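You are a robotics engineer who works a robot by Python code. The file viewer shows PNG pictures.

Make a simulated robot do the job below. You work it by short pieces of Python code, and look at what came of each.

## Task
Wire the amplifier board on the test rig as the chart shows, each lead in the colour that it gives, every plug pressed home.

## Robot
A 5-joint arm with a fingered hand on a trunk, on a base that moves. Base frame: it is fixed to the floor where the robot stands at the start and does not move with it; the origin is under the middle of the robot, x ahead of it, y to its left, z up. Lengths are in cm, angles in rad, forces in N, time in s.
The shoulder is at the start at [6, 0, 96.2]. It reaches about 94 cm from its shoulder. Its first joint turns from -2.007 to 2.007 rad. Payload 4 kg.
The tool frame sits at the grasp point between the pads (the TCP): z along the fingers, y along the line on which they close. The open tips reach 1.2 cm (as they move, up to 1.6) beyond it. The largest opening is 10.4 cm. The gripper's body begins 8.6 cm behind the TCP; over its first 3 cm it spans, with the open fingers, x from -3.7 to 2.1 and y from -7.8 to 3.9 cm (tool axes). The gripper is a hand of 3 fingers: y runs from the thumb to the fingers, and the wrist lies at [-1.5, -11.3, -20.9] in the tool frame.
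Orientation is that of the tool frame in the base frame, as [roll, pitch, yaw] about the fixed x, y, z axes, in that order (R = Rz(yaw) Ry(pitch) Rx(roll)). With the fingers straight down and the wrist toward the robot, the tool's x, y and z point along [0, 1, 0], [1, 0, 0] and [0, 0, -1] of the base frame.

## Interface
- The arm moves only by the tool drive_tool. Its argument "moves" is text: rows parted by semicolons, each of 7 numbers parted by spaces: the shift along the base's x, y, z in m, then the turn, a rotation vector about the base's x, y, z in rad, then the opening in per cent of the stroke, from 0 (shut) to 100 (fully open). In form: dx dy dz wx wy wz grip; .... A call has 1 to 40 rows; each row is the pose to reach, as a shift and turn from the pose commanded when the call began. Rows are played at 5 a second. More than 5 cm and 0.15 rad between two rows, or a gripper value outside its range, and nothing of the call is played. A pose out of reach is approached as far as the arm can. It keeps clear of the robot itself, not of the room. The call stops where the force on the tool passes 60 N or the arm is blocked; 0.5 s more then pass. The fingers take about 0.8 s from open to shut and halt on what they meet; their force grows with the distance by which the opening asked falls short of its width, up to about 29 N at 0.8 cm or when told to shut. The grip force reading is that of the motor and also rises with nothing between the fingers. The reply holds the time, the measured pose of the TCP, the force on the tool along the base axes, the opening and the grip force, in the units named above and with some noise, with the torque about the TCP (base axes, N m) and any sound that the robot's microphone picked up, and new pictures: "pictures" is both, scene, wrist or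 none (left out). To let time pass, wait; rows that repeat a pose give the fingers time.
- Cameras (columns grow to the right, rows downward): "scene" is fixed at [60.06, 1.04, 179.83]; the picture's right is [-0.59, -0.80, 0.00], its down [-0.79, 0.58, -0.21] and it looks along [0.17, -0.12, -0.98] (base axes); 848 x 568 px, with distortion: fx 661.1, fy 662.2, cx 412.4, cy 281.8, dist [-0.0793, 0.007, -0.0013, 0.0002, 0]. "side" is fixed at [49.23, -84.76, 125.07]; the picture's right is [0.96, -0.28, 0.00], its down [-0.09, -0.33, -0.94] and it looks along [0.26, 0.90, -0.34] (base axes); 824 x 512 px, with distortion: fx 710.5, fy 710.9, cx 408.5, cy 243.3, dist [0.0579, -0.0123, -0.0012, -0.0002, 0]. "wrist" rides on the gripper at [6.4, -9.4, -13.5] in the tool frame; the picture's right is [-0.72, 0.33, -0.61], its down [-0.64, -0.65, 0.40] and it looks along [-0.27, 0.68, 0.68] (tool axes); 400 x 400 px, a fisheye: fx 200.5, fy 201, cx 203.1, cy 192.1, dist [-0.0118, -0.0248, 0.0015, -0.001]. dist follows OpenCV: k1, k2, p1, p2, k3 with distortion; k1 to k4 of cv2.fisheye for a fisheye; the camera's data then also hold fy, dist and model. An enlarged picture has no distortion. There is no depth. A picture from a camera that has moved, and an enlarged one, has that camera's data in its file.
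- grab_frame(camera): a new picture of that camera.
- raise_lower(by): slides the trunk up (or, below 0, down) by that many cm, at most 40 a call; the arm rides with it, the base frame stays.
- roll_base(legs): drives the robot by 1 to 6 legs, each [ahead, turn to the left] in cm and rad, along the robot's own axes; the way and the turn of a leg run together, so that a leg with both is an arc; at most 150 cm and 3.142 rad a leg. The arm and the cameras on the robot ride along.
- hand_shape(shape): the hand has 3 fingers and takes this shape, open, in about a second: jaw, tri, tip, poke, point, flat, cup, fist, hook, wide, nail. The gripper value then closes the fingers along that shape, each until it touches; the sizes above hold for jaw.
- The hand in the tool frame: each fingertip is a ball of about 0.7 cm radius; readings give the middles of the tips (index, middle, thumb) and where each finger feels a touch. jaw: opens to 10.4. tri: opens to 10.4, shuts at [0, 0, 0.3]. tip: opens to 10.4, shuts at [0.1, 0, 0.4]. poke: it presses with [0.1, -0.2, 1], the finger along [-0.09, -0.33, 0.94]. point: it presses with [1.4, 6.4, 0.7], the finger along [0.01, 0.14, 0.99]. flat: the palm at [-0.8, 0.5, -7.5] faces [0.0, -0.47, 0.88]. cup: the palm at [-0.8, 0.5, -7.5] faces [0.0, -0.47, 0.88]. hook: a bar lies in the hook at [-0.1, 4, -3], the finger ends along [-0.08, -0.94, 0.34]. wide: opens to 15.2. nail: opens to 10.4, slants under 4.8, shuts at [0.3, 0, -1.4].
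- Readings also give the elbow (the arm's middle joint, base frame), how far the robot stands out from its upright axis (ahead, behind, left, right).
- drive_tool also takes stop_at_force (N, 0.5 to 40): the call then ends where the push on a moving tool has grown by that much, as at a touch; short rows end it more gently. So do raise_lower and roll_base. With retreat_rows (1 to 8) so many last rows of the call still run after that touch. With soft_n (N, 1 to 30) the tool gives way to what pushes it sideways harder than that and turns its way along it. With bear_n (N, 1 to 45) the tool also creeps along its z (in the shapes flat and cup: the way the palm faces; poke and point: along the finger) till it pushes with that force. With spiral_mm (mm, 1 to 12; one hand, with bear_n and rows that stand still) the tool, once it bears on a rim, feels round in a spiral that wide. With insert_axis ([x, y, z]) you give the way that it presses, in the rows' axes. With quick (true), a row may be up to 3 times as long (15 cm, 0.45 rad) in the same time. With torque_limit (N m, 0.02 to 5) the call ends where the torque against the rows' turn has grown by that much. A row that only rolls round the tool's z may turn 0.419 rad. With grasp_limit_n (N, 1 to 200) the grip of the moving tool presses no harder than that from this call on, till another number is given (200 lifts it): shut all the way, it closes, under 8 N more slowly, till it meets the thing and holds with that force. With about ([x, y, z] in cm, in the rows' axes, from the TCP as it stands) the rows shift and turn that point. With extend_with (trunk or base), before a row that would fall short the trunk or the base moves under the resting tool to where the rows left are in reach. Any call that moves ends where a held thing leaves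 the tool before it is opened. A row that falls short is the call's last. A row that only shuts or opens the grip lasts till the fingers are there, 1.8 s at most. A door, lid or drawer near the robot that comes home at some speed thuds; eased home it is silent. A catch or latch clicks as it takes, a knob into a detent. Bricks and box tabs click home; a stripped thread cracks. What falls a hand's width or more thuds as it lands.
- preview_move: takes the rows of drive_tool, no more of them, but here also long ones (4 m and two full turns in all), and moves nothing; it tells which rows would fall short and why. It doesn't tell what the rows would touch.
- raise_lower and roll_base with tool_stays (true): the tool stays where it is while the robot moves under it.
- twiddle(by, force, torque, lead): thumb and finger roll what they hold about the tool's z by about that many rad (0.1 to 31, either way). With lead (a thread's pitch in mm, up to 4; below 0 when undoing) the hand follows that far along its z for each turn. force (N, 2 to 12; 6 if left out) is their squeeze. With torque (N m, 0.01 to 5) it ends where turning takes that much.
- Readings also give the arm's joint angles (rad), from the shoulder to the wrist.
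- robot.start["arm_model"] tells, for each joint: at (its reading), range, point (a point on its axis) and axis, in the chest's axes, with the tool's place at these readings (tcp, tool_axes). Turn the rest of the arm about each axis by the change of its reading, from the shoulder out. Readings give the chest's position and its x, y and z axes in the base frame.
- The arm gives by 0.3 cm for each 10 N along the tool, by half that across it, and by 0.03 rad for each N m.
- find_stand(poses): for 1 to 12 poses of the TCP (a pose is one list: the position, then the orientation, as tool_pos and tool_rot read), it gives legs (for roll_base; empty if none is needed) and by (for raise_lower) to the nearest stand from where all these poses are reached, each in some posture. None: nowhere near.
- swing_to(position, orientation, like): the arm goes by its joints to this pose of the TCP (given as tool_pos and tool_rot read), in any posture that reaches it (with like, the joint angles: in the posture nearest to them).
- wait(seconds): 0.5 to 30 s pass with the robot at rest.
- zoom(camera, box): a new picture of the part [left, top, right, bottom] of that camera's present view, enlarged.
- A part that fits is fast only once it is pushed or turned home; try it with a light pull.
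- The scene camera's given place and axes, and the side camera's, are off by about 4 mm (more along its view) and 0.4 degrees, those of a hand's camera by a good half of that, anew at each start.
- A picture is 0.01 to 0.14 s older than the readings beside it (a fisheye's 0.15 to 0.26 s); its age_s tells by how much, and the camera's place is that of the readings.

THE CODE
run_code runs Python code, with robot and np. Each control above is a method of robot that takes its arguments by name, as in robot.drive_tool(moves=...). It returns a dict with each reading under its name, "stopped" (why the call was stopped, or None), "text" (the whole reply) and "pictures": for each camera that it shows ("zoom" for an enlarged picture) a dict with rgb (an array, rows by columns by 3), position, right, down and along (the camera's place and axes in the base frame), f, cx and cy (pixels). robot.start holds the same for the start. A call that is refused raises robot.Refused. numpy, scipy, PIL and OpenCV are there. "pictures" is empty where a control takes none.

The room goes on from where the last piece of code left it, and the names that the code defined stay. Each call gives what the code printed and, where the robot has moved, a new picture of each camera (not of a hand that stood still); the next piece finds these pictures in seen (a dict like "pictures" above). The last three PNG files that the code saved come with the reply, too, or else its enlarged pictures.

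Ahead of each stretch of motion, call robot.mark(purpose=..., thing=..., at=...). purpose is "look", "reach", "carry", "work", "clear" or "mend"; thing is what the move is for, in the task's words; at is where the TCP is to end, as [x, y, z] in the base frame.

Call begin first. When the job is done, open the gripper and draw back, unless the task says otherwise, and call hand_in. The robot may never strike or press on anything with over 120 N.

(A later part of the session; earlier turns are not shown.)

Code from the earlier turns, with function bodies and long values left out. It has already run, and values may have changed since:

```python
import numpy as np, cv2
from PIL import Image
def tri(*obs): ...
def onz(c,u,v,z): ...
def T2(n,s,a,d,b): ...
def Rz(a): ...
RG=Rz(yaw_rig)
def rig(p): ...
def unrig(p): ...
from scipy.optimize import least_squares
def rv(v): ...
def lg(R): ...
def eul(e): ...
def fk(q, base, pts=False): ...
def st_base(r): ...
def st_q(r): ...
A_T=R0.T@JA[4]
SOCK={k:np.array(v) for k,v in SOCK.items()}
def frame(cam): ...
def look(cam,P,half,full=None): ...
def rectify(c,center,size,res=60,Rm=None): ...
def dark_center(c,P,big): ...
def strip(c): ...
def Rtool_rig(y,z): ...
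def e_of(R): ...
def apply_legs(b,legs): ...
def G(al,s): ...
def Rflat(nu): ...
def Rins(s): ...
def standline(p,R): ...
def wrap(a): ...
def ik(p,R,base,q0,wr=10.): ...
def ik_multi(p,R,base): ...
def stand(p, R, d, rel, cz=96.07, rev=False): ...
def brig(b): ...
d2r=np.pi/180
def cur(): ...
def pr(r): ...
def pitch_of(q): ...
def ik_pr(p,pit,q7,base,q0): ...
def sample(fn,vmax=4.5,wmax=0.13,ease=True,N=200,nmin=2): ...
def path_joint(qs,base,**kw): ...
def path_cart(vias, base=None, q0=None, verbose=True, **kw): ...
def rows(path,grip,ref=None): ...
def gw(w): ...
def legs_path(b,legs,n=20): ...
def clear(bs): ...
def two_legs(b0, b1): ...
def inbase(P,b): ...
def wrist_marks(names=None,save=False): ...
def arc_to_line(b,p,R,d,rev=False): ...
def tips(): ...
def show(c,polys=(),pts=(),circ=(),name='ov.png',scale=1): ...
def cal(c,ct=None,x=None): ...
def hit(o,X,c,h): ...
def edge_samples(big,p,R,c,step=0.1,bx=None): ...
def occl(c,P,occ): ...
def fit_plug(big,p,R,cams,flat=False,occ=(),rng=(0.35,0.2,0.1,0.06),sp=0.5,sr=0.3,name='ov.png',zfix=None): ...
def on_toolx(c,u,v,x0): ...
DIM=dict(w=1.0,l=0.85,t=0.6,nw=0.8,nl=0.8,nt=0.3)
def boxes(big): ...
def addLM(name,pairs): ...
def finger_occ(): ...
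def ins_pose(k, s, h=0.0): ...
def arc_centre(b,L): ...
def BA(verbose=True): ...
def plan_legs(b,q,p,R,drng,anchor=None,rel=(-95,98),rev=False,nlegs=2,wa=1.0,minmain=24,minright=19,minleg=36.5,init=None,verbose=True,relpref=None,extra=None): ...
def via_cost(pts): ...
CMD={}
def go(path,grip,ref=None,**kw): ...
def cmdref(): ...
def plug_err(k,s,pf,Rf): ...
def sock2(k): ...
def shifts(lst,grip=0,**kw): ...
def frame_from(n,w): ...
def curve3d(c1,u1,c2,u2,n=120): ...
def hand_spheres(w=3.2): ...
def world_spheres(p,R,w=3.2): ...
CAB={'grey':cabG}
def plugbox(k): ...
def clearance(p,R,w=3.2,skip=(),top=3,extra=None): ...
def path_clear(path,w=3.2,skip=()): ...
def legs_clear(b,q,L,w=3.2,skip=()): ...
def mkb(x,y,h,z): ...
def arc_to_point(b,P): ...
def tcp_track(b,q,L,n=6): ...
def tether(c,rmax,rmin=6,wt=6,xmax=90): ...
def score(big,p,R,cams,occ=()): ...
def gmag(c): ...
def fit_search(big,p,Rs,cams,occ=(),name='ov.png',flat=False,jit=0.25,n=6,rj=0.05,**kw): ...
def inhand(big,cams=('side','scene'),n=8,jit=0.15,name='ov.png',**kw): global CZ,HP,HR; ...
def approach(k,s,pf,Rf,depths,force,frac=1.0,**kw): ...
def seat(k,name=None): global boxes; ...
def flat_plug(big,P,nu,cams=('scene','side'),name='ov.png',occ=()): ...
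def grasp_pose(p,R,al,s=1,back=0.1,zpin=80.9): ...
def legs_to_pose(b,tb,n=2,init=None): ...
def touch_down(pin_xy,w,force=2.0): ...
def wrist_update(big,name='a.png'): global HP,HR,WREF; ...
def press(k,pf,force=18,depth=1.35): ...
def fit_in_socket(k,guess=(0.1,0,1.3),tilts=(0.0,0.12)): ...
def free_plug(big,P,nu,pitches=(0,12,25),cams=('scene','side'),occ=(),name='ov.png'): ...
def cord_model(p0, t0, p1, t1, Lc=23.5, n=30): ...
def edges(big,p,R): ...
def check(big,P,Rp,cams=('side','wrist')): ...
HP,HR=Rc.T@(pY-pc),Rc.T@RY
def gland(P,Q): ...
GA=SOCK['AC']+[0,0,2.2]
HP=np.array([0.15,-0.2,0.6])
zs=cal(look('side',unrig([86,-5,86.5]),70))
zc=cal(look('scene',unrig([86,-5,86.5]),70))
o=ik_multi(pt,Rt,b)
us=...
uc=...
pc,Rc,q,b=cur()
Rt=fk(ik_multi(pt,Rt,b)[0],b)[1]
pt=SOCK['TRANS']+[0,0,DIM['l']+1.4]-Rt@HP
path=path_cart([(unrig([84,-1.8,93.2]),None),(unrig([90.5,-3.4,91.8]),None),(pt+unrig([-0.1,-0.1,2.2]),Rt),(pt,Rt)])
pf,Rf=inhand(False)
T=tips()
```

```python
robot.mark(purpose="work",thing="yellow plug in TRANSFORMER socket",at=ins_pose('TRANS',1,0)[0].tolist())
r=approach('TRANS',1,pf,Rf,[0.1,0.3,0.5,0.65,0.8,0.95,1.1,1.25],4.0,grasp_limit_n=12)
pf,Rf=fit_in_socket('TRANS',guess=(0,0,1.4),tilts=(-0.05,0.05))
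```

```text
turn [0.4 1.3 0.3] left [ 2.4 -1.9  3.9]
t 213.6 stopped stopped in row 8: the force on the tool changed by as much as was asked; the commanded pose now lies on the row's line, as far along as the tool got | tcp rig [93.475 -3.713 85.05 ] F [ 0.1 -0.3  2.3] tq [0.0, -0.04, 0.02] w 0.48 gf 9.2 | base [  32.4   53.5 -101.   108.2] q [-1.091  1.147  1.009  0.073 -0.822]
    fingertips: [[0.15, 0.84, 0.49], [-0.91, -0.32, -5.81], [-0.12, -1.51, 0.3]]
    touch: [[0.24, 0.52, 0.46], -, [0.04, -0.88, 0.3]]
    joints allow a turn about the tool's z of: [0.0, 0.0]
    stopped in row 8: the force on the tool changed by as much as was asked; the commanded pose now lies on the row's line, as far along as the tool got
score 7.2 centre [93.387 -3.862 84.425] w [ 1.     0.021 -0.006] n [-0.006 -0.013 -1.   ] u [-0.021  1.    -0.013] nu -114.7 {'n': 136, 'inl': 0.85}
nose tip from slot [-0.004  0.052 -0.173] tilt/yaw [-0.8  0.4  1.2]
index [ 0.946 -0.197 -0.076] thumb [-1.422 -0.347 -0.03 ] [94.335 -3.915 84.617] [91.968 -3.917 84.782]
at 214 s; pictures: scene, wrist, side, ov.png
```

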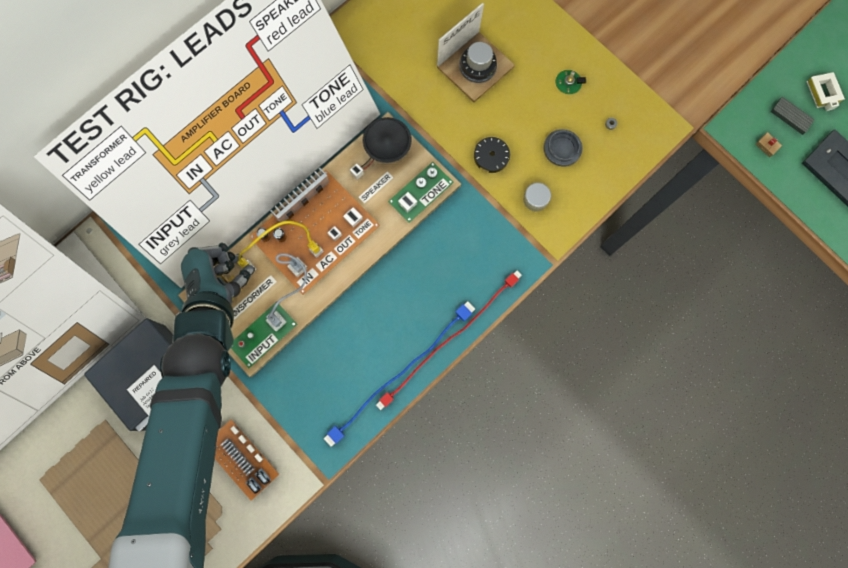

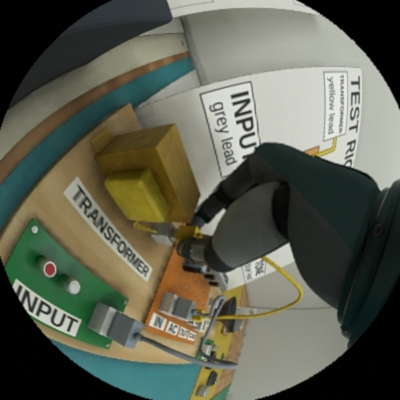

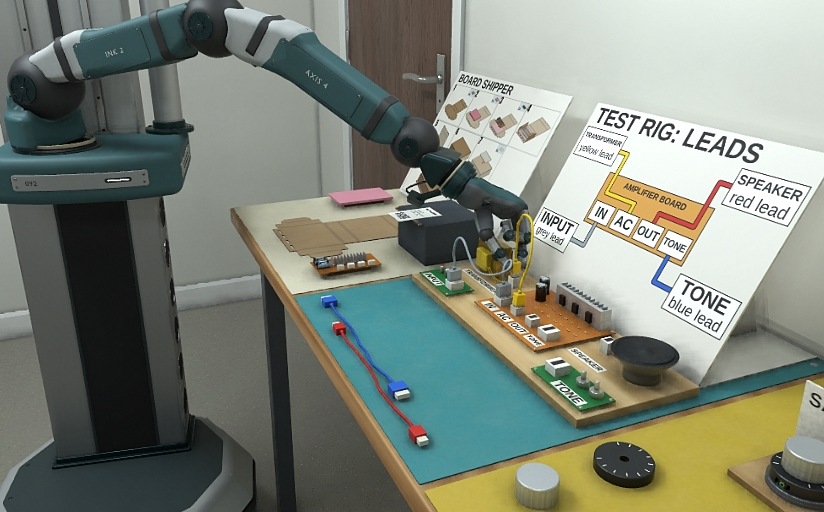

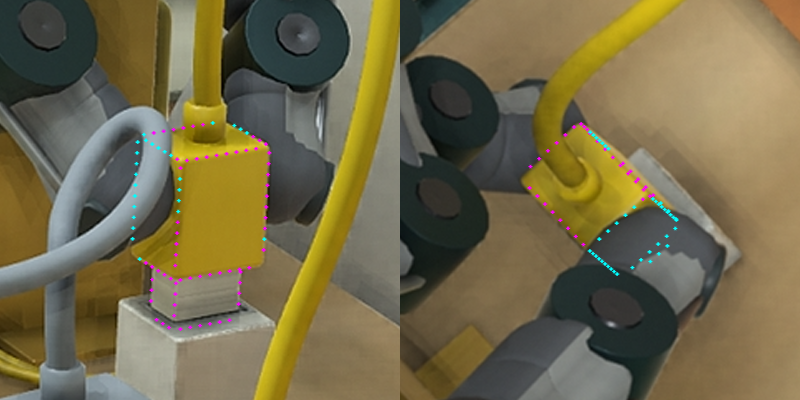

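```python
r=shifts([[-0.2*z,0.02*z,-z] for z in np.arange(0.15,1.51,0.15)],grip=0,stop_at_force=14,grasp_limit_n=14)
pf,Rf=fit_in_socket('TRANS',guess=(0,0,1.05),tilts=(-0.03,0.08))
```

```text
t 216.3 stopped stopped in row 10: the force on the tool changed by as much as was asked; the commanded pose now lies on the row's line, as far along as the tool got | tcp rig [93.227 -3.511 84.4  ] F [0.4 4.4 5. ] tq [0.02, -0.02, -0.03] w 0.54 gf 13.8 | base [  32.4   53.6 -101.   108.2] q [-1.093  1.15   1.023  0.054 -0.82 ]
    fingertips: [[0.91, 0.61, 0.42], [-0.91, -0.32, -5.81], [-0.85, -0.76, 0.07]]
    touch: [[0.66, 0.4, 0.41], -, [-0.51, -0.39, -0.02]]
    joints allow a turn about the tool's z of: [0.0, 0.0]
    stopped in row 10: the force on the tool changed by as much as was asked; the commanded pose now lies on the row's line, as far along as the tool got
score 5.25 centre [93.14  -3.827 83.833] w [ 0.946  0.037 -0.322] n [-0.31  -0.191 -0.931] u [-0.096  0.981 -0.17 ] nu -148.3 {'n': 70, 'inl': 0.84}
nose tip from slot [-0.75  -0.207 -0.652] tilt/yaw [-10.6  18.6   3.9]
index [ 0.845 -0.146  0.737] thumb [-1.014 -0.588 -0.464] [93.914 -3.045 83.571] [92.408 -4.207 84.786]
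at 216 s; pictures: scene, wrist, side, ov.png
```

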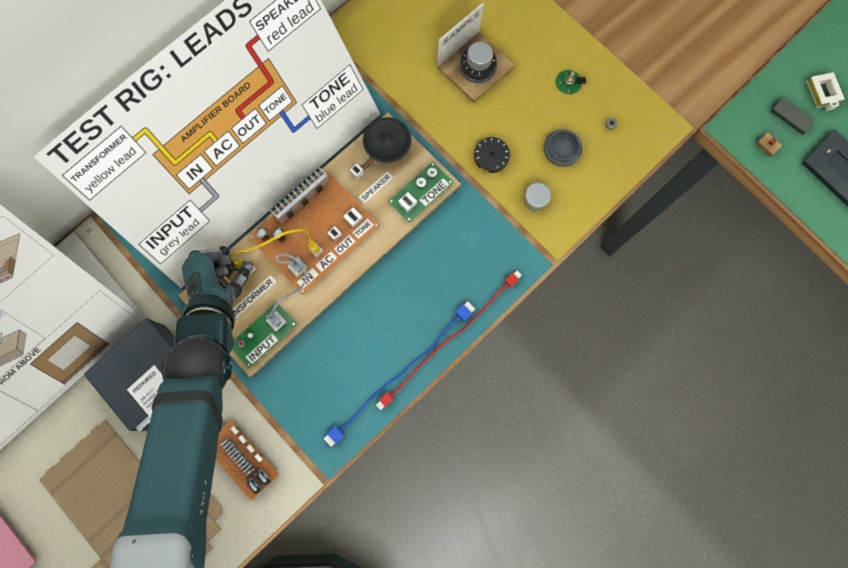

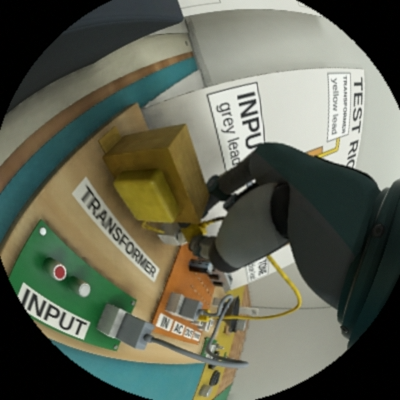

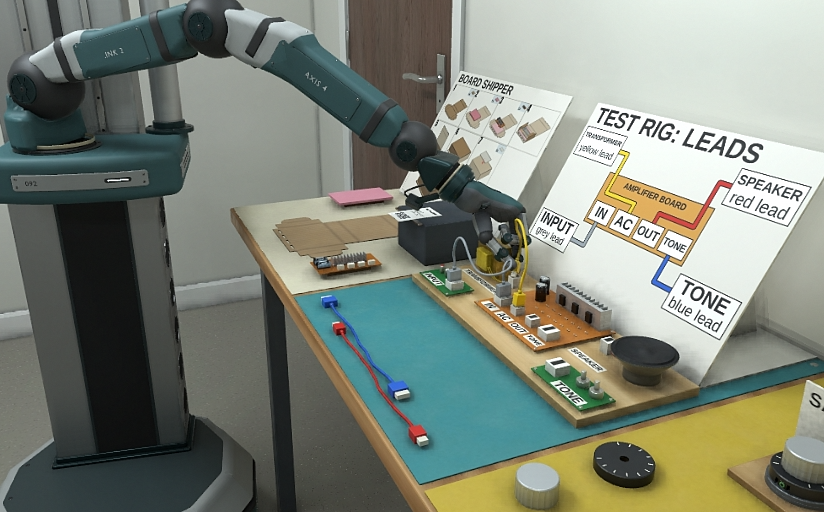

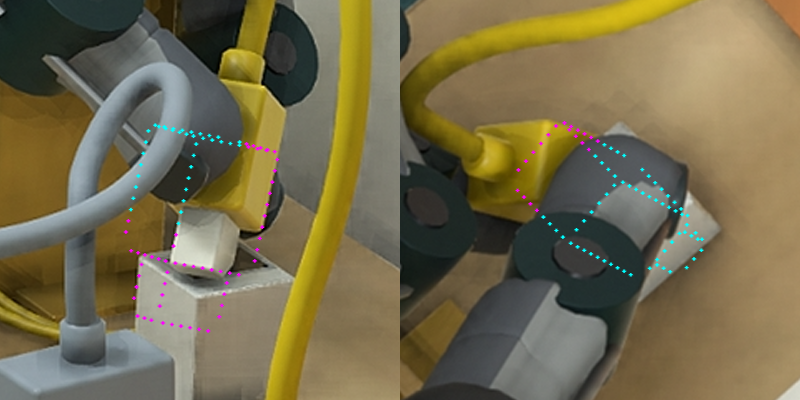

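```python
Pq=SOCK['TRANS']+[0,0,1.5]
cs=[cal(look(c,Pq,h)) for c,h in (('side',58),('scene',60),('wrist',38))]
Rs=[rv(unrig([0,0,yw*d2r]))@rv(unrig([tx*d2r,ty*d2r,0]))@Rins(1) for yw in (25,45,60) for tx,ty in ((0,15),(-10,25),(10,20))]
pf,Rf=fit_search(False,SOCK['TRANS']+unrig([0.1,0.2,1.55]),Rs,cs[:2],occ=finger_occ(),n=3,jit=0.15);plug_err('TRANS',1,pf,Rf)
T=tips();print('index',Rf.T@(T[0]-pf),'thumb',Rf.T@(T[2]-pf))
check(False,pf,Rf,cams=('side','wrist'))
```

```text
score 7.6 centre [93.578 -3.638 84.354] w [ 0.632  0.542 -0.554] n [-0.407 -0.377 -0.832] u [-0.66   0.751 -0.018] nu -137.1 {'n': 141, 'inl': 0.9}
nose tip from slot [-0.472 -0.324  0.032] tilt/yaw [-13.1  31.8  39.8]
index [0.967 0.291 0.236] thumb [-1.288  0.331  0.337]
index [0.967 0.291 0.236] thumb [-1.288  0.331  0.337] z 83.57 84.79
at 216 s; pictures: ov.png, chk.png
```

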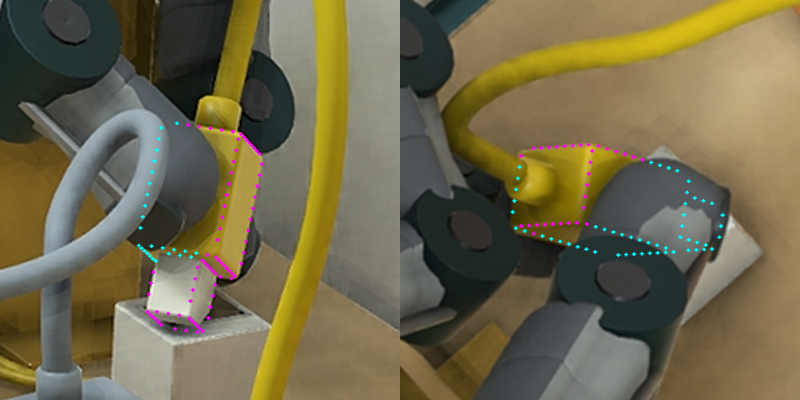

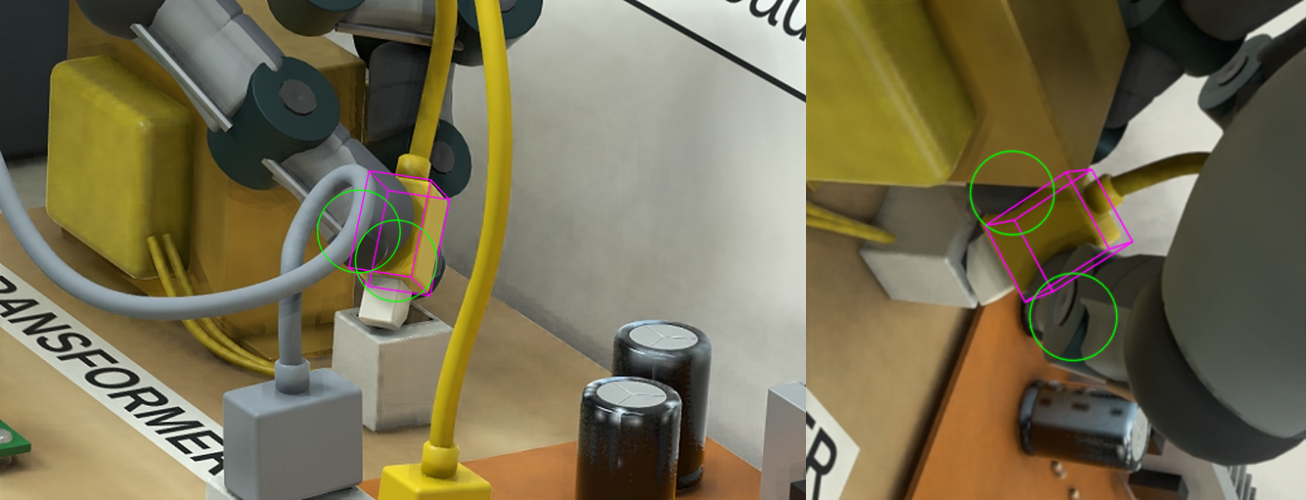

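```python
robot.mark(purpose="mend",thing="yellow plug at TRANSFORMER socket",at=(cur()[0]+[0,0,0.8]).tolist())
r=shifts([[0.03,0.08,0.4],[0.08,0.05,0.8],[0.12,-0.05,1.1],[0.12,-0.05,1.1]],grip=0,grasp_limit_n=6)
pc,Rc,q,b=cur();T=tips();mid=(T[0]+T[2])/2
cs=[cal(look(c,mid,h)) for c,h in (('side',58),('scene',60))]
Rs=[rv(unrig([0,0,yw*d2r]))@rv(unrig([tx*d2r,ty*d2r,0]))@Rins(1) for yw,ty in ((0,0),(15,12),(35,28)) for tx in (-12,5)]
pf,Rf=fit_search(False,mid+[0,0,0.1],Rs,cs,occ=finger_occ(),n=4,jit=0.2);plug_err('TRANS',1,pf,Rf)
print('index',Rf.T@(T[0]-pf),'thumb',Rf.T@(T[2]-pf))
```

```text
t 217.6 stopped None | tcp rig [93.502 -3.737 85.29 ] F [-0.5  0.8  0.7] tq [0.01, -0.01, 0.02] w 0.62 gf 3.1 | base [  32.5   53.5 -101.   108. ] q [-1.091  1.14   1.014  0.075 -0.82 ]
    fingertips: [[0.12, 0.94, 0.42], [-0.87, -0.43, -5.42], [-0.32, -1.52, 0.3]]
    touch: [[0.08, 0.5, 0.47], -, [-0.27, -0.99, 0.35]]
    joints allow a turn about the tool's z of: [0.0, 0.0]
score 8.46 centre [93.267 -4.144 85.093] w [ 0.992 -0.033  0.12 ] n [ 0.113 -0.157 -0.981] u [ 0.051  0.987 -0.152] nu -54.2 {'n': 155, 'inl': 0.95}
nose tip from slot [ 0.074 -0.468  0.525] tilt/yaw [-8.9 -6.7 -2.4]
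index [1.155 0.253 0.296] thumb [-1.284 -0.198 -0.027]
at 218 s; pictures: scene, wrist, side, ov.png
```

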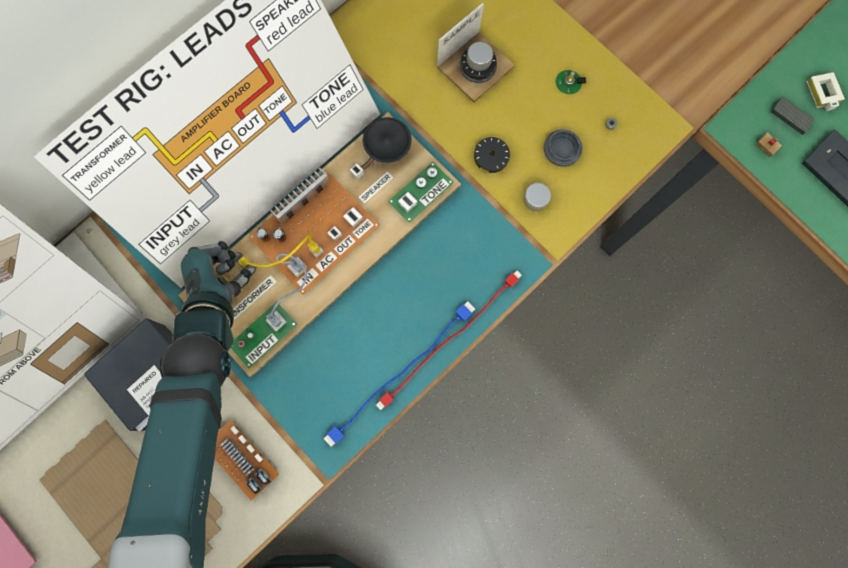

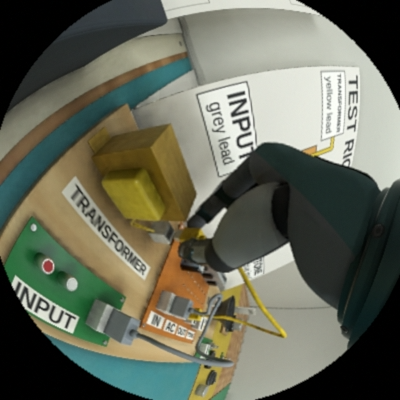

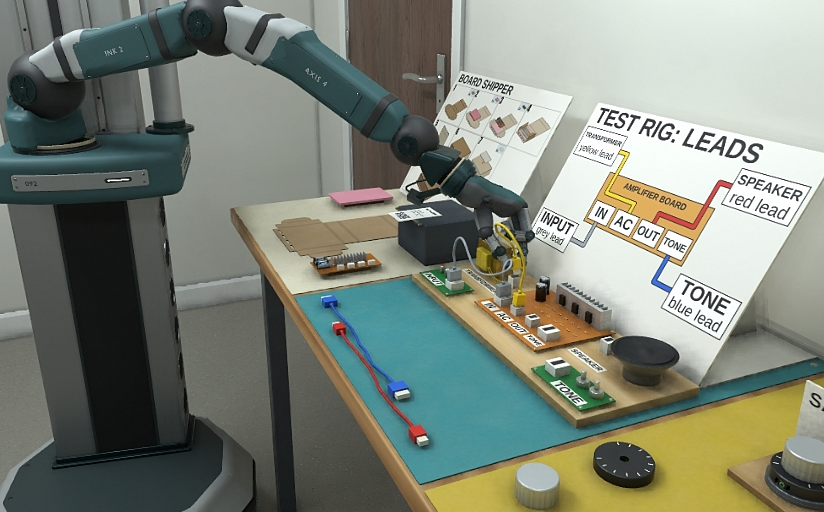

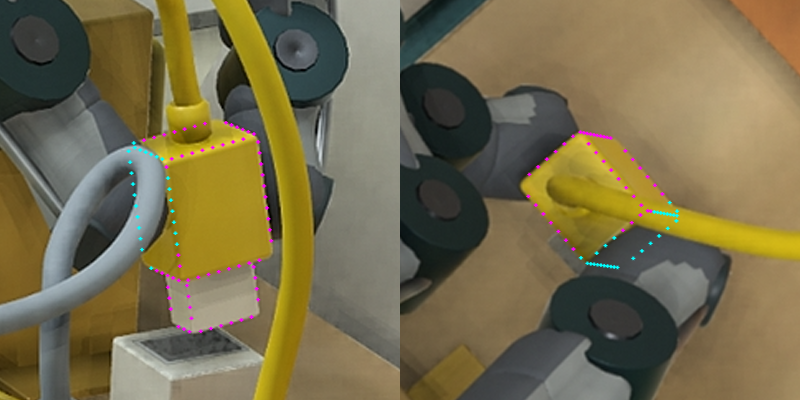

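```python
pc,Rc,q,b=cur();HP,HR=Rc.T@(pf-pc),Rc.T@Rf
tip=pf+Rf[:,1]*(DIM['l']+DIM['nl']);a=Rc@A_T;m=np.cross(a,np.cross([0,0,1.],a));m/=np.linalg.norm(m)
w=lg(Rins(1)@Rf.T);w=w-m*(w@m);dR=rv(w)
pn=tip+dR@(pc-tip)+np.r_[(SOCK['TRANS']-tip)[:2],-0.2]
print(clearance(pn-[0,0,1.2],dR@Rc,1.4,skip=('sTRANS',)),np.degrees(rig(w)))
robot.mark(purpose="mend",thing="yellow plug in TRANSFORMER socket",at=pn.tolist())
r=go([((pc+pn)/2+[0,0,0.1],rv(w/2)@Rc),(pn,dR@Rc)],0,grasp_limit_n=8)
pf,Rf=inhand(False);plug_err('TRANS',1,pf,Rf)
T=tips();print('index',Rf.T@(T[0]-pf),'thumb',Rf.T@(T[2]-pf))
```

```text
[(0.7, 'trafo', 24), (1.5, 'coil', 24), (1.5, 'wood', 0)] [ 7.197  8.091 -0.432]
t 218.7 stopped None | tcp rig [93.625 -3.47  85.12 ] F [-0.1 -0.2  0. ] tq [0.01, -0.01, 0.02] w 0.45 gf 4.1 | base [  32.5   53.5 -101.   108. ] q [-1.094  1.255  0.703  0.463 -0.805]
    fingertips: [[0.14, 0.92, 0.46], [-0.92, -0.36, -5.49], [-0.36, -1.66, 0.28]]
    touch: [[0.1, 0.41, 0.49], -, [-0.34, -0.95, 0.26]]
    joints allow a turn about the tool's z of: [0.0, 0.0]
score 7.39 centre [93.372 -3.843 84.92 ] w [ 0.997 -0.05  -0.058] n [-0.059 -0.01  -0.998] u [ 0.049  0.999 -0.012] nu -170.8 {'n': 152, 'inl': 0.87}
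hp [-0.235 -0.215  0.378] was [-0.234 -0.226  0.393] rot (plug axes) [0.9 0.3 1.7]
nose tip from slot [-0.104  0.076  0.325] tilt/yaw [-0.6  3.4 -2.8]
index [1.127 0.282 0.291] thumb [-1.44  -0.189 -0.063]
at 219 s; pictures: scene, wrist, side, ov.png
```

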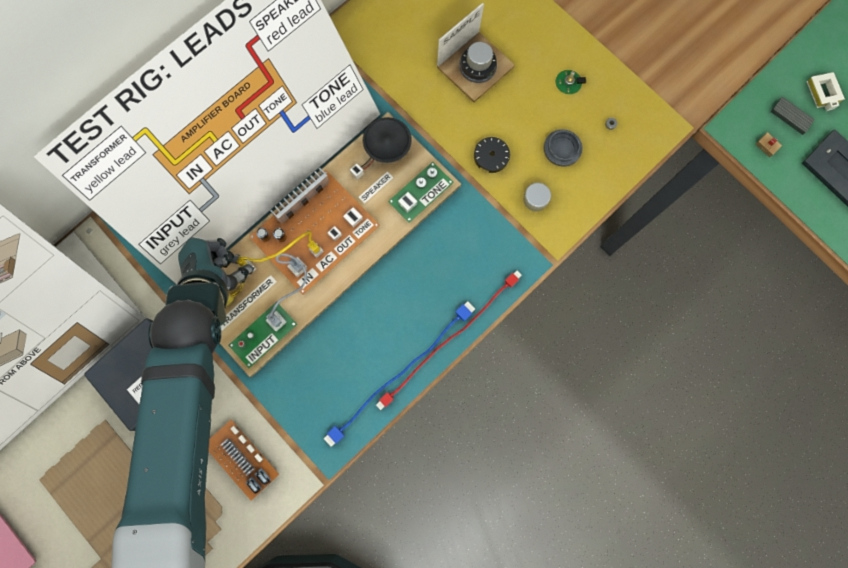

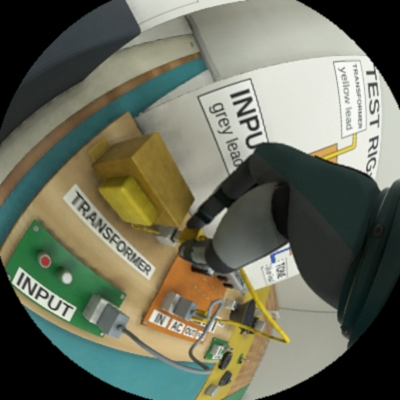

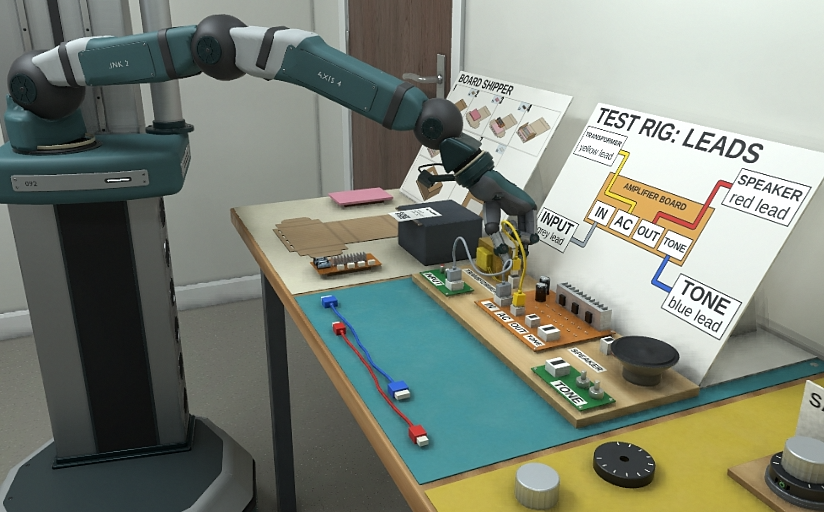

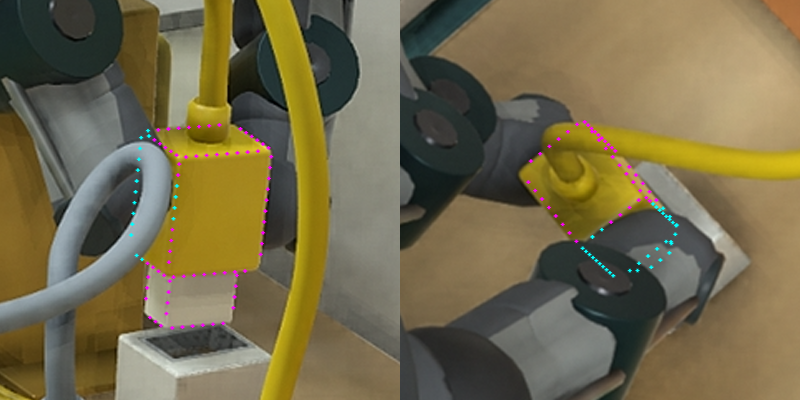

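```python
robot.mark(purpose="work",thing="yellow plug in TRANSFORMER socket",at=ins_pose('TRANS',1,0)[0].tolist())
r=shifts([[0.08,-0.04,-z] for z in (0.1,0.25,0.4,0.55,0.7,0.85)],grip=0,stop_at_force=4,grasp_limit_n=9)
pf,Rf=fit_in_socket('TRANS',guess=(0,0,1.45),tilts=(-0.03,0.08))
```

```text
t 220.7 stopped stopped in row 6: the force on the tool changed by as much as was asked; the commanded pose now lies on the row's line, as far along as the tool got | tcp rig [93.815 -3.644 84.51 ] F [ 1.8 -0.   0.5] tq [0.03, -0.01, 0.0] w 0.5 gf 7.1 | base [  32.5   53.5 -101.   108. ] q [-1.094  1.271  0.688  0.461 -0.803]
    fingertips: [[0.14, 0.92, 0.46], [-0.84, -0.21, -5.82], [-0.61, -1.37, 0.32]]
    touch: [[0.06, 0.36, 0.56], -, [-0.49, -0.84, 0.29]]
    joints allow a turn about the tool's z of: [0.0, 0.0]
    stopped in row 6: the force on the tool changed by as much as was asked; the commanded pose now lies on the row's line, as far along as the tool got
score 8.12 centre [93.572 -3.963 84.409] w [ 0.986  0.097 -0.138] n [-0.142  0.038 -0.989] u [-0.091  0.995  0.051] nu 165.2 {'n': 122, 'inl': 0.92}
nose tip from slot [-0.043  0.035 -0.172] tilt/yaw [2.6 8.1 5.4]
index [1.176 0.288 0.048] thumb [-1.2   -0.07  -0.175] [94.686 -3.789 83.963] [92.415 -4.256 84.635]
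at 221 s; pictures: scene, wrist, side, ov.png
```

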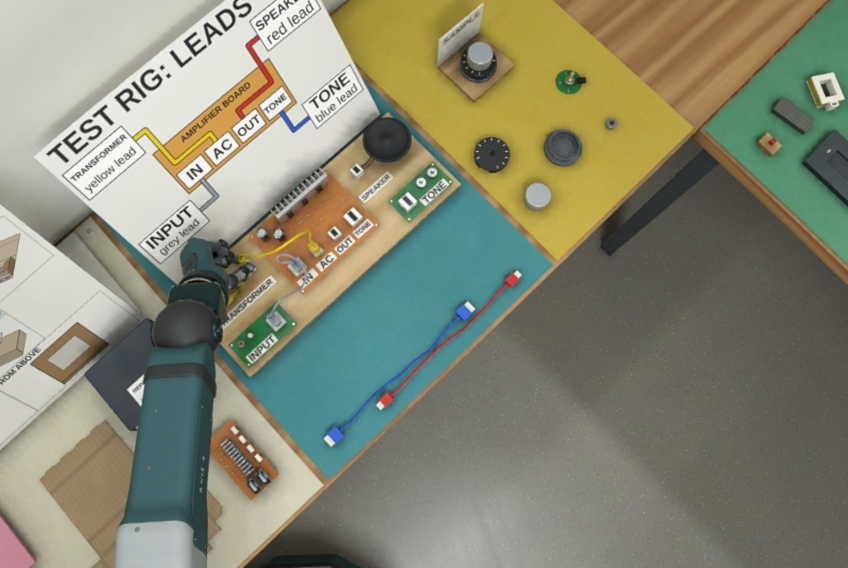

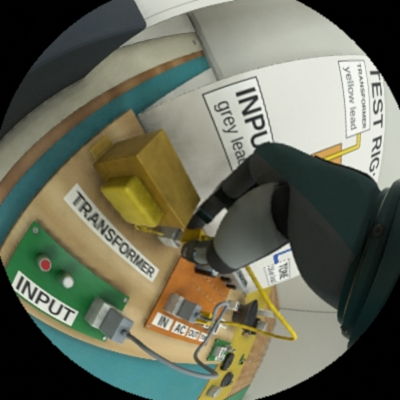

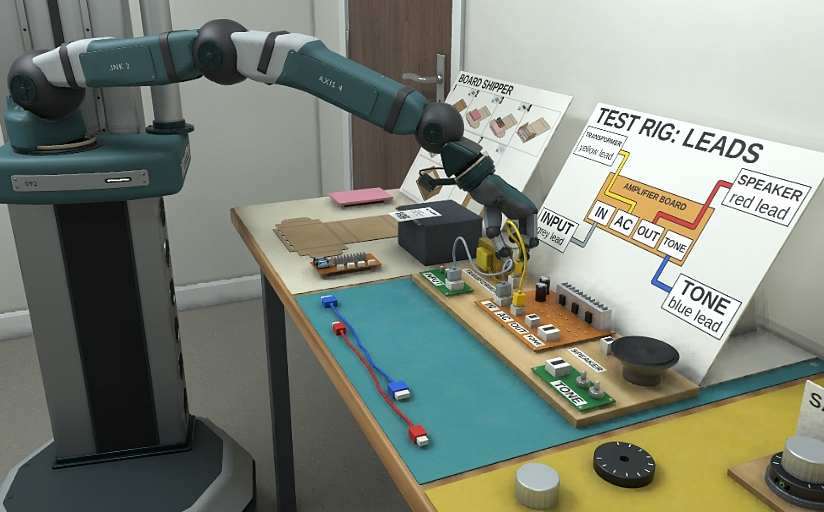

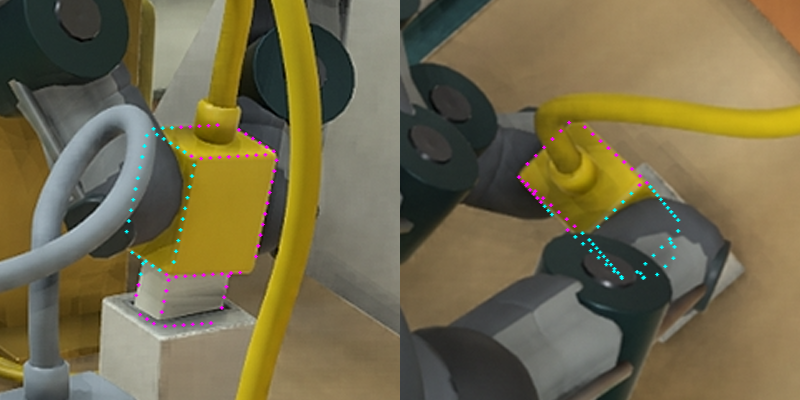

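```python
def work_in(k,pf,Rf,depths,roll=0.,nturn=3,force=8,lean=(0,0),centre=True,**kw):
    pc,Rc,q,b=cur();tip=pf+Rf[:,1]*(DIM['l']+DIM['nl'])
    a=Rc@A_T;m=np.cross(a,np.cross([0,0,1.],a));m/=np.linalg.norm(m)
    w=lg(Rins(1)@Rf.T);w=w-m*(w@m);print('turn',np.degrees(rig(w)).round(1),'left',np.degrees(rig(lg(rv(w)@Rf@Rins(1).T))).round(1))
    e=(tip-SOCK[k]-unrig([0.0,0.04,0]))*(1 if centre else 0);out=[];n=len(depths)
    for i,z in enumerate(depths):
        f=min(1,(i+1)/nturn);g=max(0,(i+1-nturn)/max(1,n-nturn))
        dR=rv(w*f);d=(tip+dR@(pc-tip))-pc+np.r_[-e[:2]*f,-z]+unrig([lean[0]*g,lean[1]*g,0])
        out.append(np.r_[d/100,lg(rv(a*roll*d2r*g)@dR)])
    CMD['ok']=False
    return pr(robot.drive_tool(moves='; '.join(' '.join('%.5f'%v for v in o)+' 0' for o in out),stop_at_force=force,**kw))
r=work_in('TRANS',pf,Rf,[0.04,0.08,0.14,0.28,0.42,0.56,0.7],roll=3,force=7,grasp_limit_n=8.5)
pf,Rf=fit_in_socket('TRANS',guess=(0,0,1.3),tilts=(-0.03,0.08))
```

```text
turn [-1.8 -8.7 -4.6] left [ 0.7 -0.6  0.9]
t 222.9 stopped stopped in row 7: the force on the tool changed by as much as was asked; the commanded pose now lies on the row's line, as far along as the tool got | tcp rig [93.452 -3.569 84.57 ] F [2.2 1.  2.1] tq [-0.01, -0.03, -0.01] w 0.48 gf 8.6 | base [  32.5   53.5 -101.   108. ] q [-1.086  1.175  0.941  0.164 -0.667]
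    fingertips: [[0.14, 0.92, 0.46], [-0.75, -0.26, -5.74], [-0.69, -1.37, 0.19]]
    touch: [[0.0, 0.37, 0.43], -, [-0.61, -0.84, 0.22]]
    joints allow a turn about the tool's z of: [0.0, 0.0]
    stopped in row 7: the force on the tool changed by as much as was asked; the commanded pose now lies on the row's line, as far along as the tool got
score 7.79 centre [93.419 -3.997 84.401] w [ 0.995  0.097 -0.025] n [-0.03   0.057 -0.998] u [-0.096  0.994  0.059] nu 118.3 {'n': 163, 'inl': 0.9}
nose tip from slot [-0.011  0.031 -0.193] tilt/yaw [3.3 1.6 5.5]
index [0.982 0.202 0.078] thumb [-1.441 -0.167  0.105] [94.383 -3.813 84.18 ] [91.981 -4.042 84.61 ]
at 223 s; pictures: scene, wrist, side, ov.png
```

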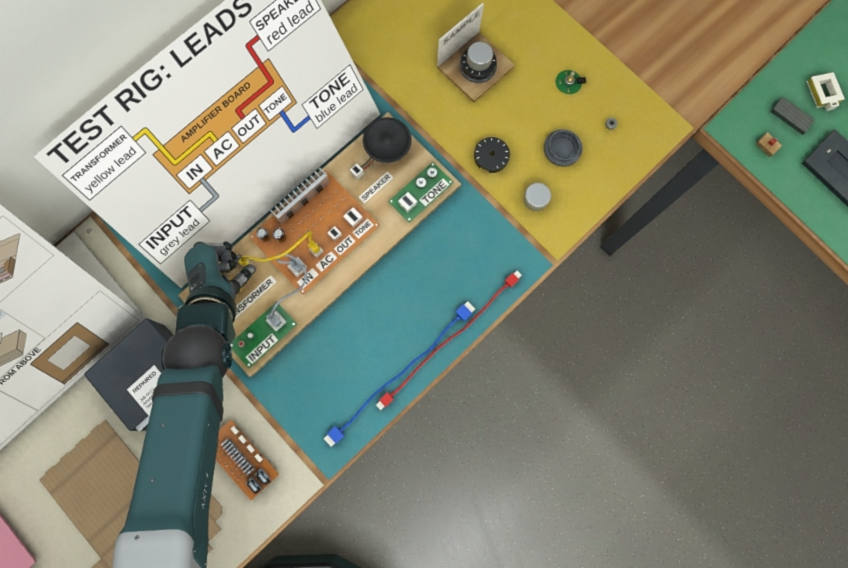

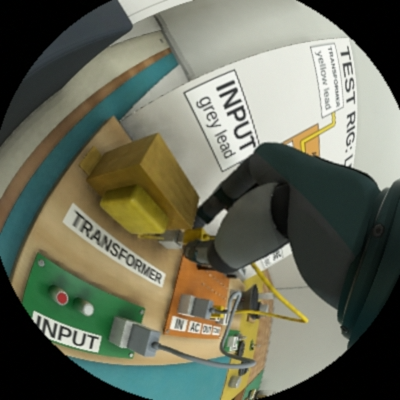

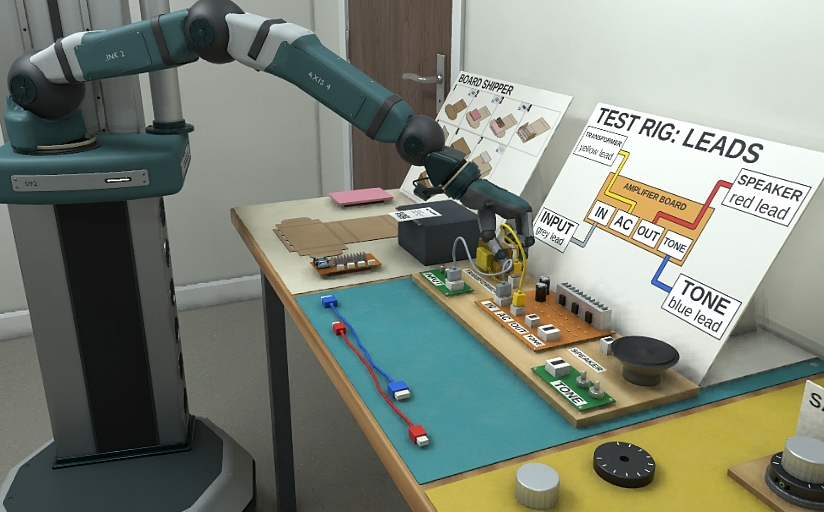

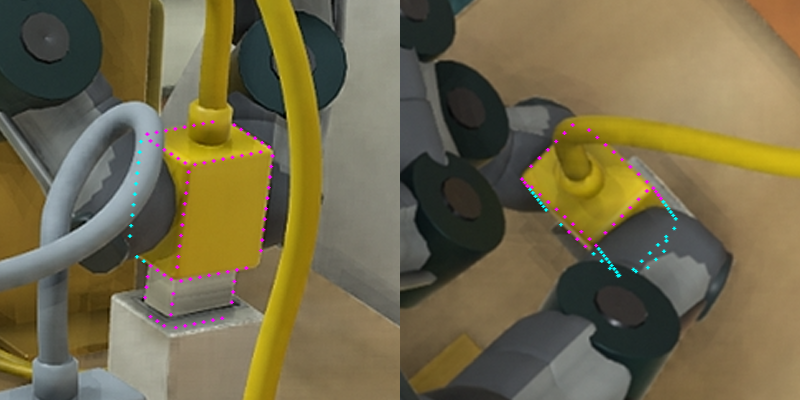

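```python
def square(pf,Rf,extra=0.,shift=(0,0,0),n=4,**kw):
    # turn the hand about the plug's middle so that the plug's width axis lies along the slot; extra: expected further scissoring (deg)
    pc,Rc,q,b=cur();a=Rc@A_T;h=np.cross([0,0,1.],a);h/=np.linalg.norm(h)
    wx=rv(-Rc[:,2]*extra*d2r)@Rf[:,0]
    x=least_squares(lambda x:rig(rv(h*x[1])@rv(a*x[0])@wx)[1:],[0,0]).x;dR=rv(h*x[1])@rv(a*x[0]);w=lg(dR)
    print('roll, pitch',np.degrees(x).round(1),'turn',np.degrees(rig(w)).round(1))
    out=[np.r_[(pf+rv(w*f)@(pc-pf)-pc+unrig(shift)*f)/100,w*f] for f in np.linspace(0,1,n+1)[1:]]
    print(clearance(pc+out[-1][:3]*100-[0,0,0.7],dR@Rc,1.4,skip=('sTRANS','sSPK','sOUT','sTONE','sTONE2')))
    CMD['ok']=False
    return pr(robot.drive_tool(moves='; '.join(' '.join('%.5f'%v for v in o)+' 0' for o in out),**kw))
r=square(pf,Rf,extra=4,shift=(0.02,0.12,-0.15),grasp_limit_n=10.5)
pf,Rf=fit_in_socket('TRANS',guess=(0,0,1.4),tilts=(-0.03,0.08))
```

```text
roll, pitch [13.8  5. ] turn [11.  -2.5 -9.4]
[(0.6, 'trafo', 24), (1.0, 'coil', 24), (1.4, 'wood', 20)]
t 224.0 stopped None | tcp rig [93.657 -3.373 84.64 ] F [ 3.7 -2.   4.5] tq [-0.06, -0.07, 0.04] w 0.49 gf 10.8 | base [  32.6   53.5 -101.   108. ] q [-1.077  1.223  0.798  0.344 -0.438]
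    fingertips: [[0.09, 0.83, 0.35], [-0.75, -0.26, -5.74], [-0.93, -1.29, 0.23]]
    touch: [[-0.06, 0.41, 0.43], -, [-0.63, -0.77, 0.21]]
    joints allow a turn about the tool's z of: [0.0, 0.0]
score 6.93 centre [93.38  -3.931 84.422] w [ 0.997  0.069 -0.024] n [-0.023 -0.016 -1.   ] u [-0.07   0.997 -0.015] nu -144.9 {'n': 149, 'inl': 0.84}
nose tip from slot [-0.038 -0.023 -0.176] tilt/yaw [-0.9  1.4  4. ]
index [1.094 0.049 0.181] thumb [-1.253 -0.15   0.17 ] [94.458 -3.675 84.344] [92.122 -3.846 84.6  ]
at 224 s; pictures: scene, wrist, side, ov.png
```

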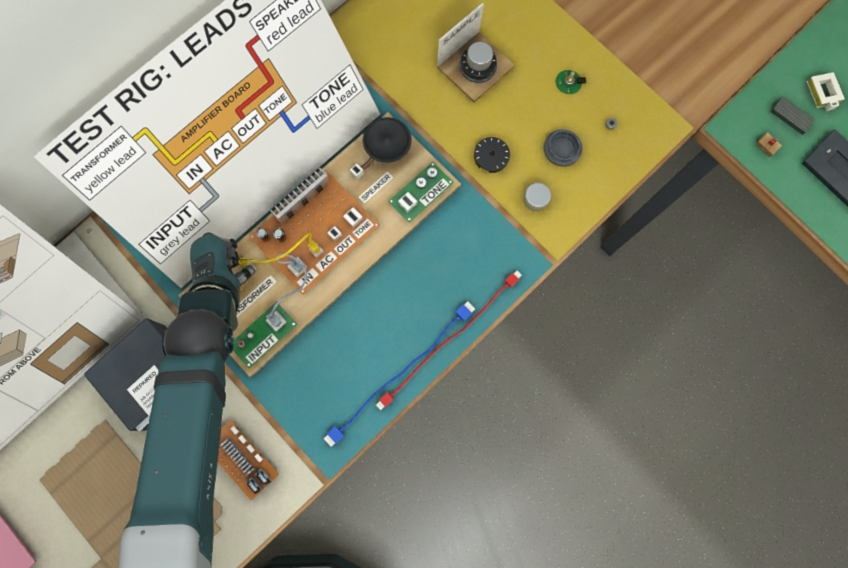

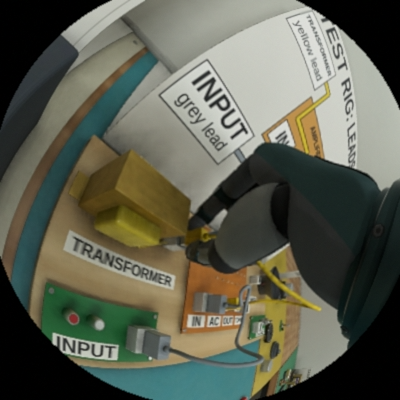

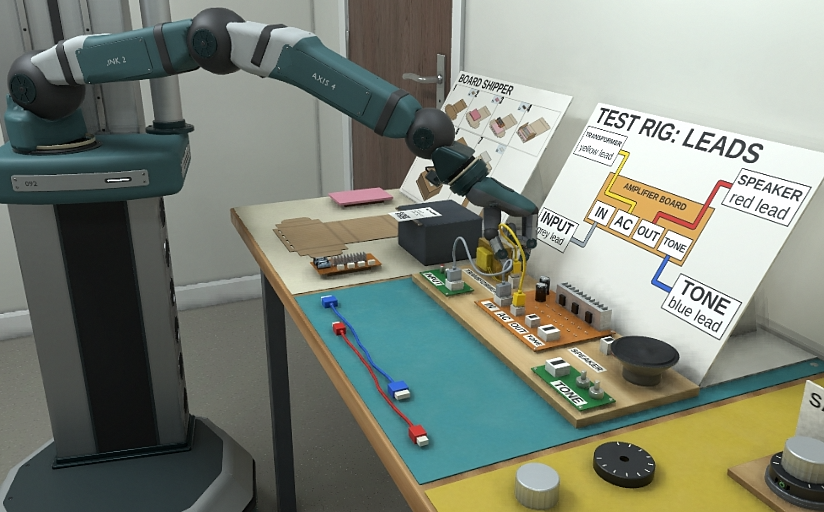

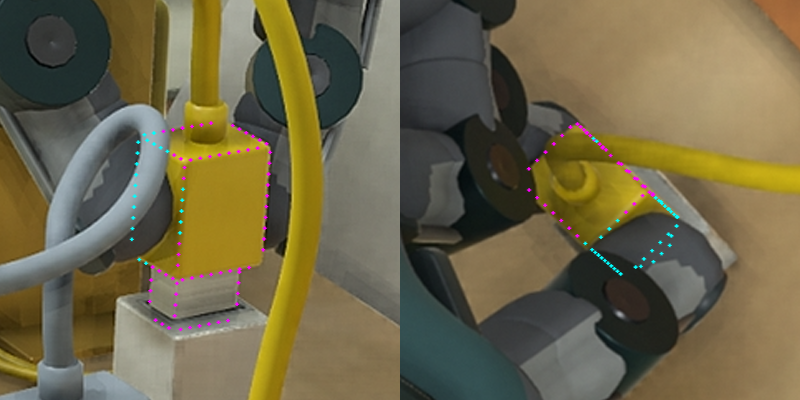

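```python
def push(shift,roll=0.,pitch=0.,n=3,about=None,**kw):
    pc,Rc,q,b=cur();a=Rc@A_T;h=np.cross([0,0,1.],a);h/=np.linalg.norm(h)
    w=lg(rv(h*pitch*d2r)@rv(a*roll*d2r));c=pc if about is None else about
    out=[np.r_[(c+rv(w*f)@(pc-c)-pc+unrig(shift)*f)/100,w*f] for f in np.linspace(0,1,n+1)[1:]]
    out+=[out[-1]]*2
    CMD['ok']=False
    return pr(robot.drive_tool(moves='; '.join(' '.join('%.5f'%v for v in o)+' 0' for o in out),**kw))
r=push((0.06,-0.08,-0.4),roll=4,about=pf)
pf,Rf=fit_in_socket('TRANS',guess=(0,0,1.35),tilts=(-0.03,0.08))
```

```text
t 225.1 stopped None | tcp rig [93.686 -3.628 84.47 ] F [ 3.  -1.2  9.5] tq [-0.04, 0.01, -0.06] w 0.5 gf 10.4 | base [  32.5   53.6 -101.   108. ] q [-1.073  1.239  0.773  0.356 -0.363]
    mean force: [2.33, -1.45, 7.98]
    fingertips: [[0.06, 0.68, 0.5], [-0.75, -0.26, -5.74], [-0.96, -1.32, 0.25]]
    touch: [[-0.13, 0.41, 0.41], -, [-0.81, -0.74, 0.21]]
    joints allow a turn about the tool's z of: [0.0, 0.0]
score 6.96 centre [93.424 -4.008 84.38 ] w [ 0.996  0.083 -0.021] n [-0.027  0.065 -0.998] u [-0.081  0.994  0.067] nu 112.5 {'n': 138, 'inl': 0.94}
nose tip from slot [ 0.     0.033 -0.214] tilt/yaw [3.8 1.4 4.7]
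index [ 0.909  0.322 -0.059] thumb [-1.331  0.07   0.086] [94.326 -3.972 84.036] [92.089 -4.028 84.344]
at 225 s; pictures: scene, wrist, side, ov.png
```

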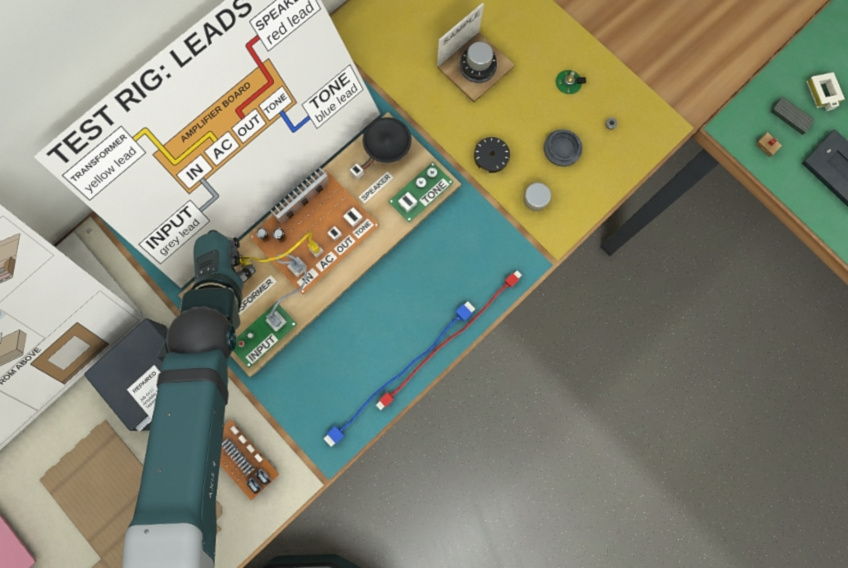

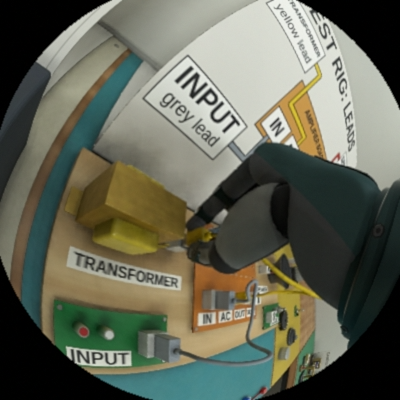

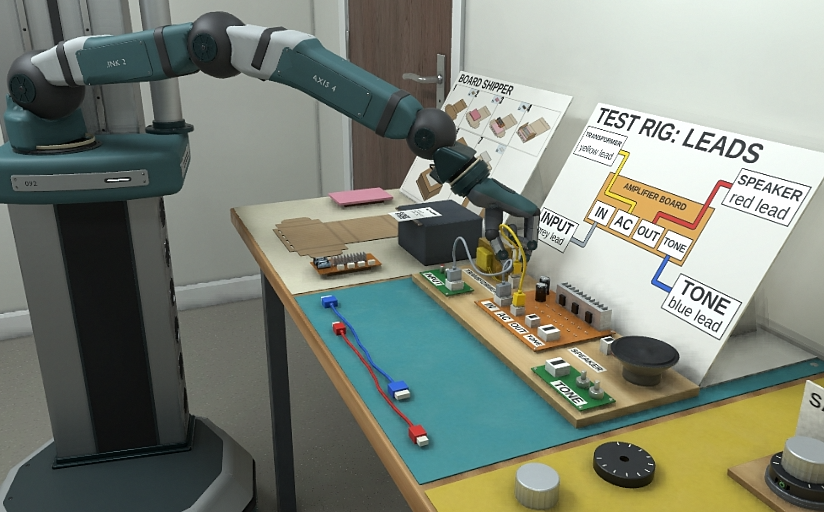

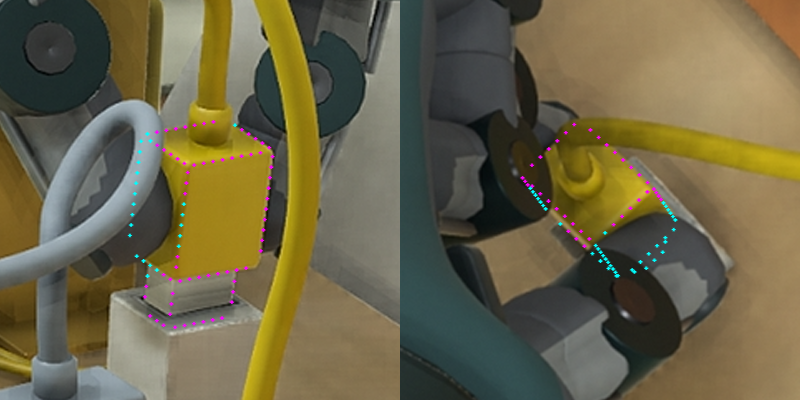

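```python
r=push((0.05,0.1,0.3),roll=11,pitch=-1,n=4,about=pf,grasp_limit_n=12.5)
pf,Rf=fit_in_socket('TRANS',guess=(0,0,1.4),tilts=(-0.03,0.08))
```

```text
t 226.6 stopped None | tcp rig [93.692 -3.669 84.52 ] F [-1.3 -1.9  4.4] tq [-0.06, 0.01, 0.01] w 0.36 gf 12.4 | base [  32.5   53.5 -101.   108. ] q [-1.065  1.222  0.815  0.312 -0.18 ]
    mean force: [-0.69, -1.7, 3.62]
    fingertips: [[0.06, 0.68, 0.5], [-0.75, -0.26, -5.74], [-0.96, -1.32, 0.25]]
    touch: [[-0.11, 0.46, 0.35], -, [-0.69, -0.92, 0.2]]
    joints allow a turn about the tool's z of: [0.0, 0.0]
score 6.11 centre [93.365 -3.972 84.315] w [ 1.    -0.01   0.029] n [ 0.029  0.066 -0.997] u [0.008 0.998 0.067] nu 66.0 {'n': 127, 'inl': 0.9}
nose tip from slot [ 0.033  0.073 -0.278] tilt/yaw [ 3.8 -1.7 -0.5]
index [ 0.951  0.222 -0.098] thumb [-1.292  0.072  0.126] [94.321 -4.064 84.115] [92.076 -3.827 84.215]
at 227 s; pictures: scene, wrist, side, ov.png
```

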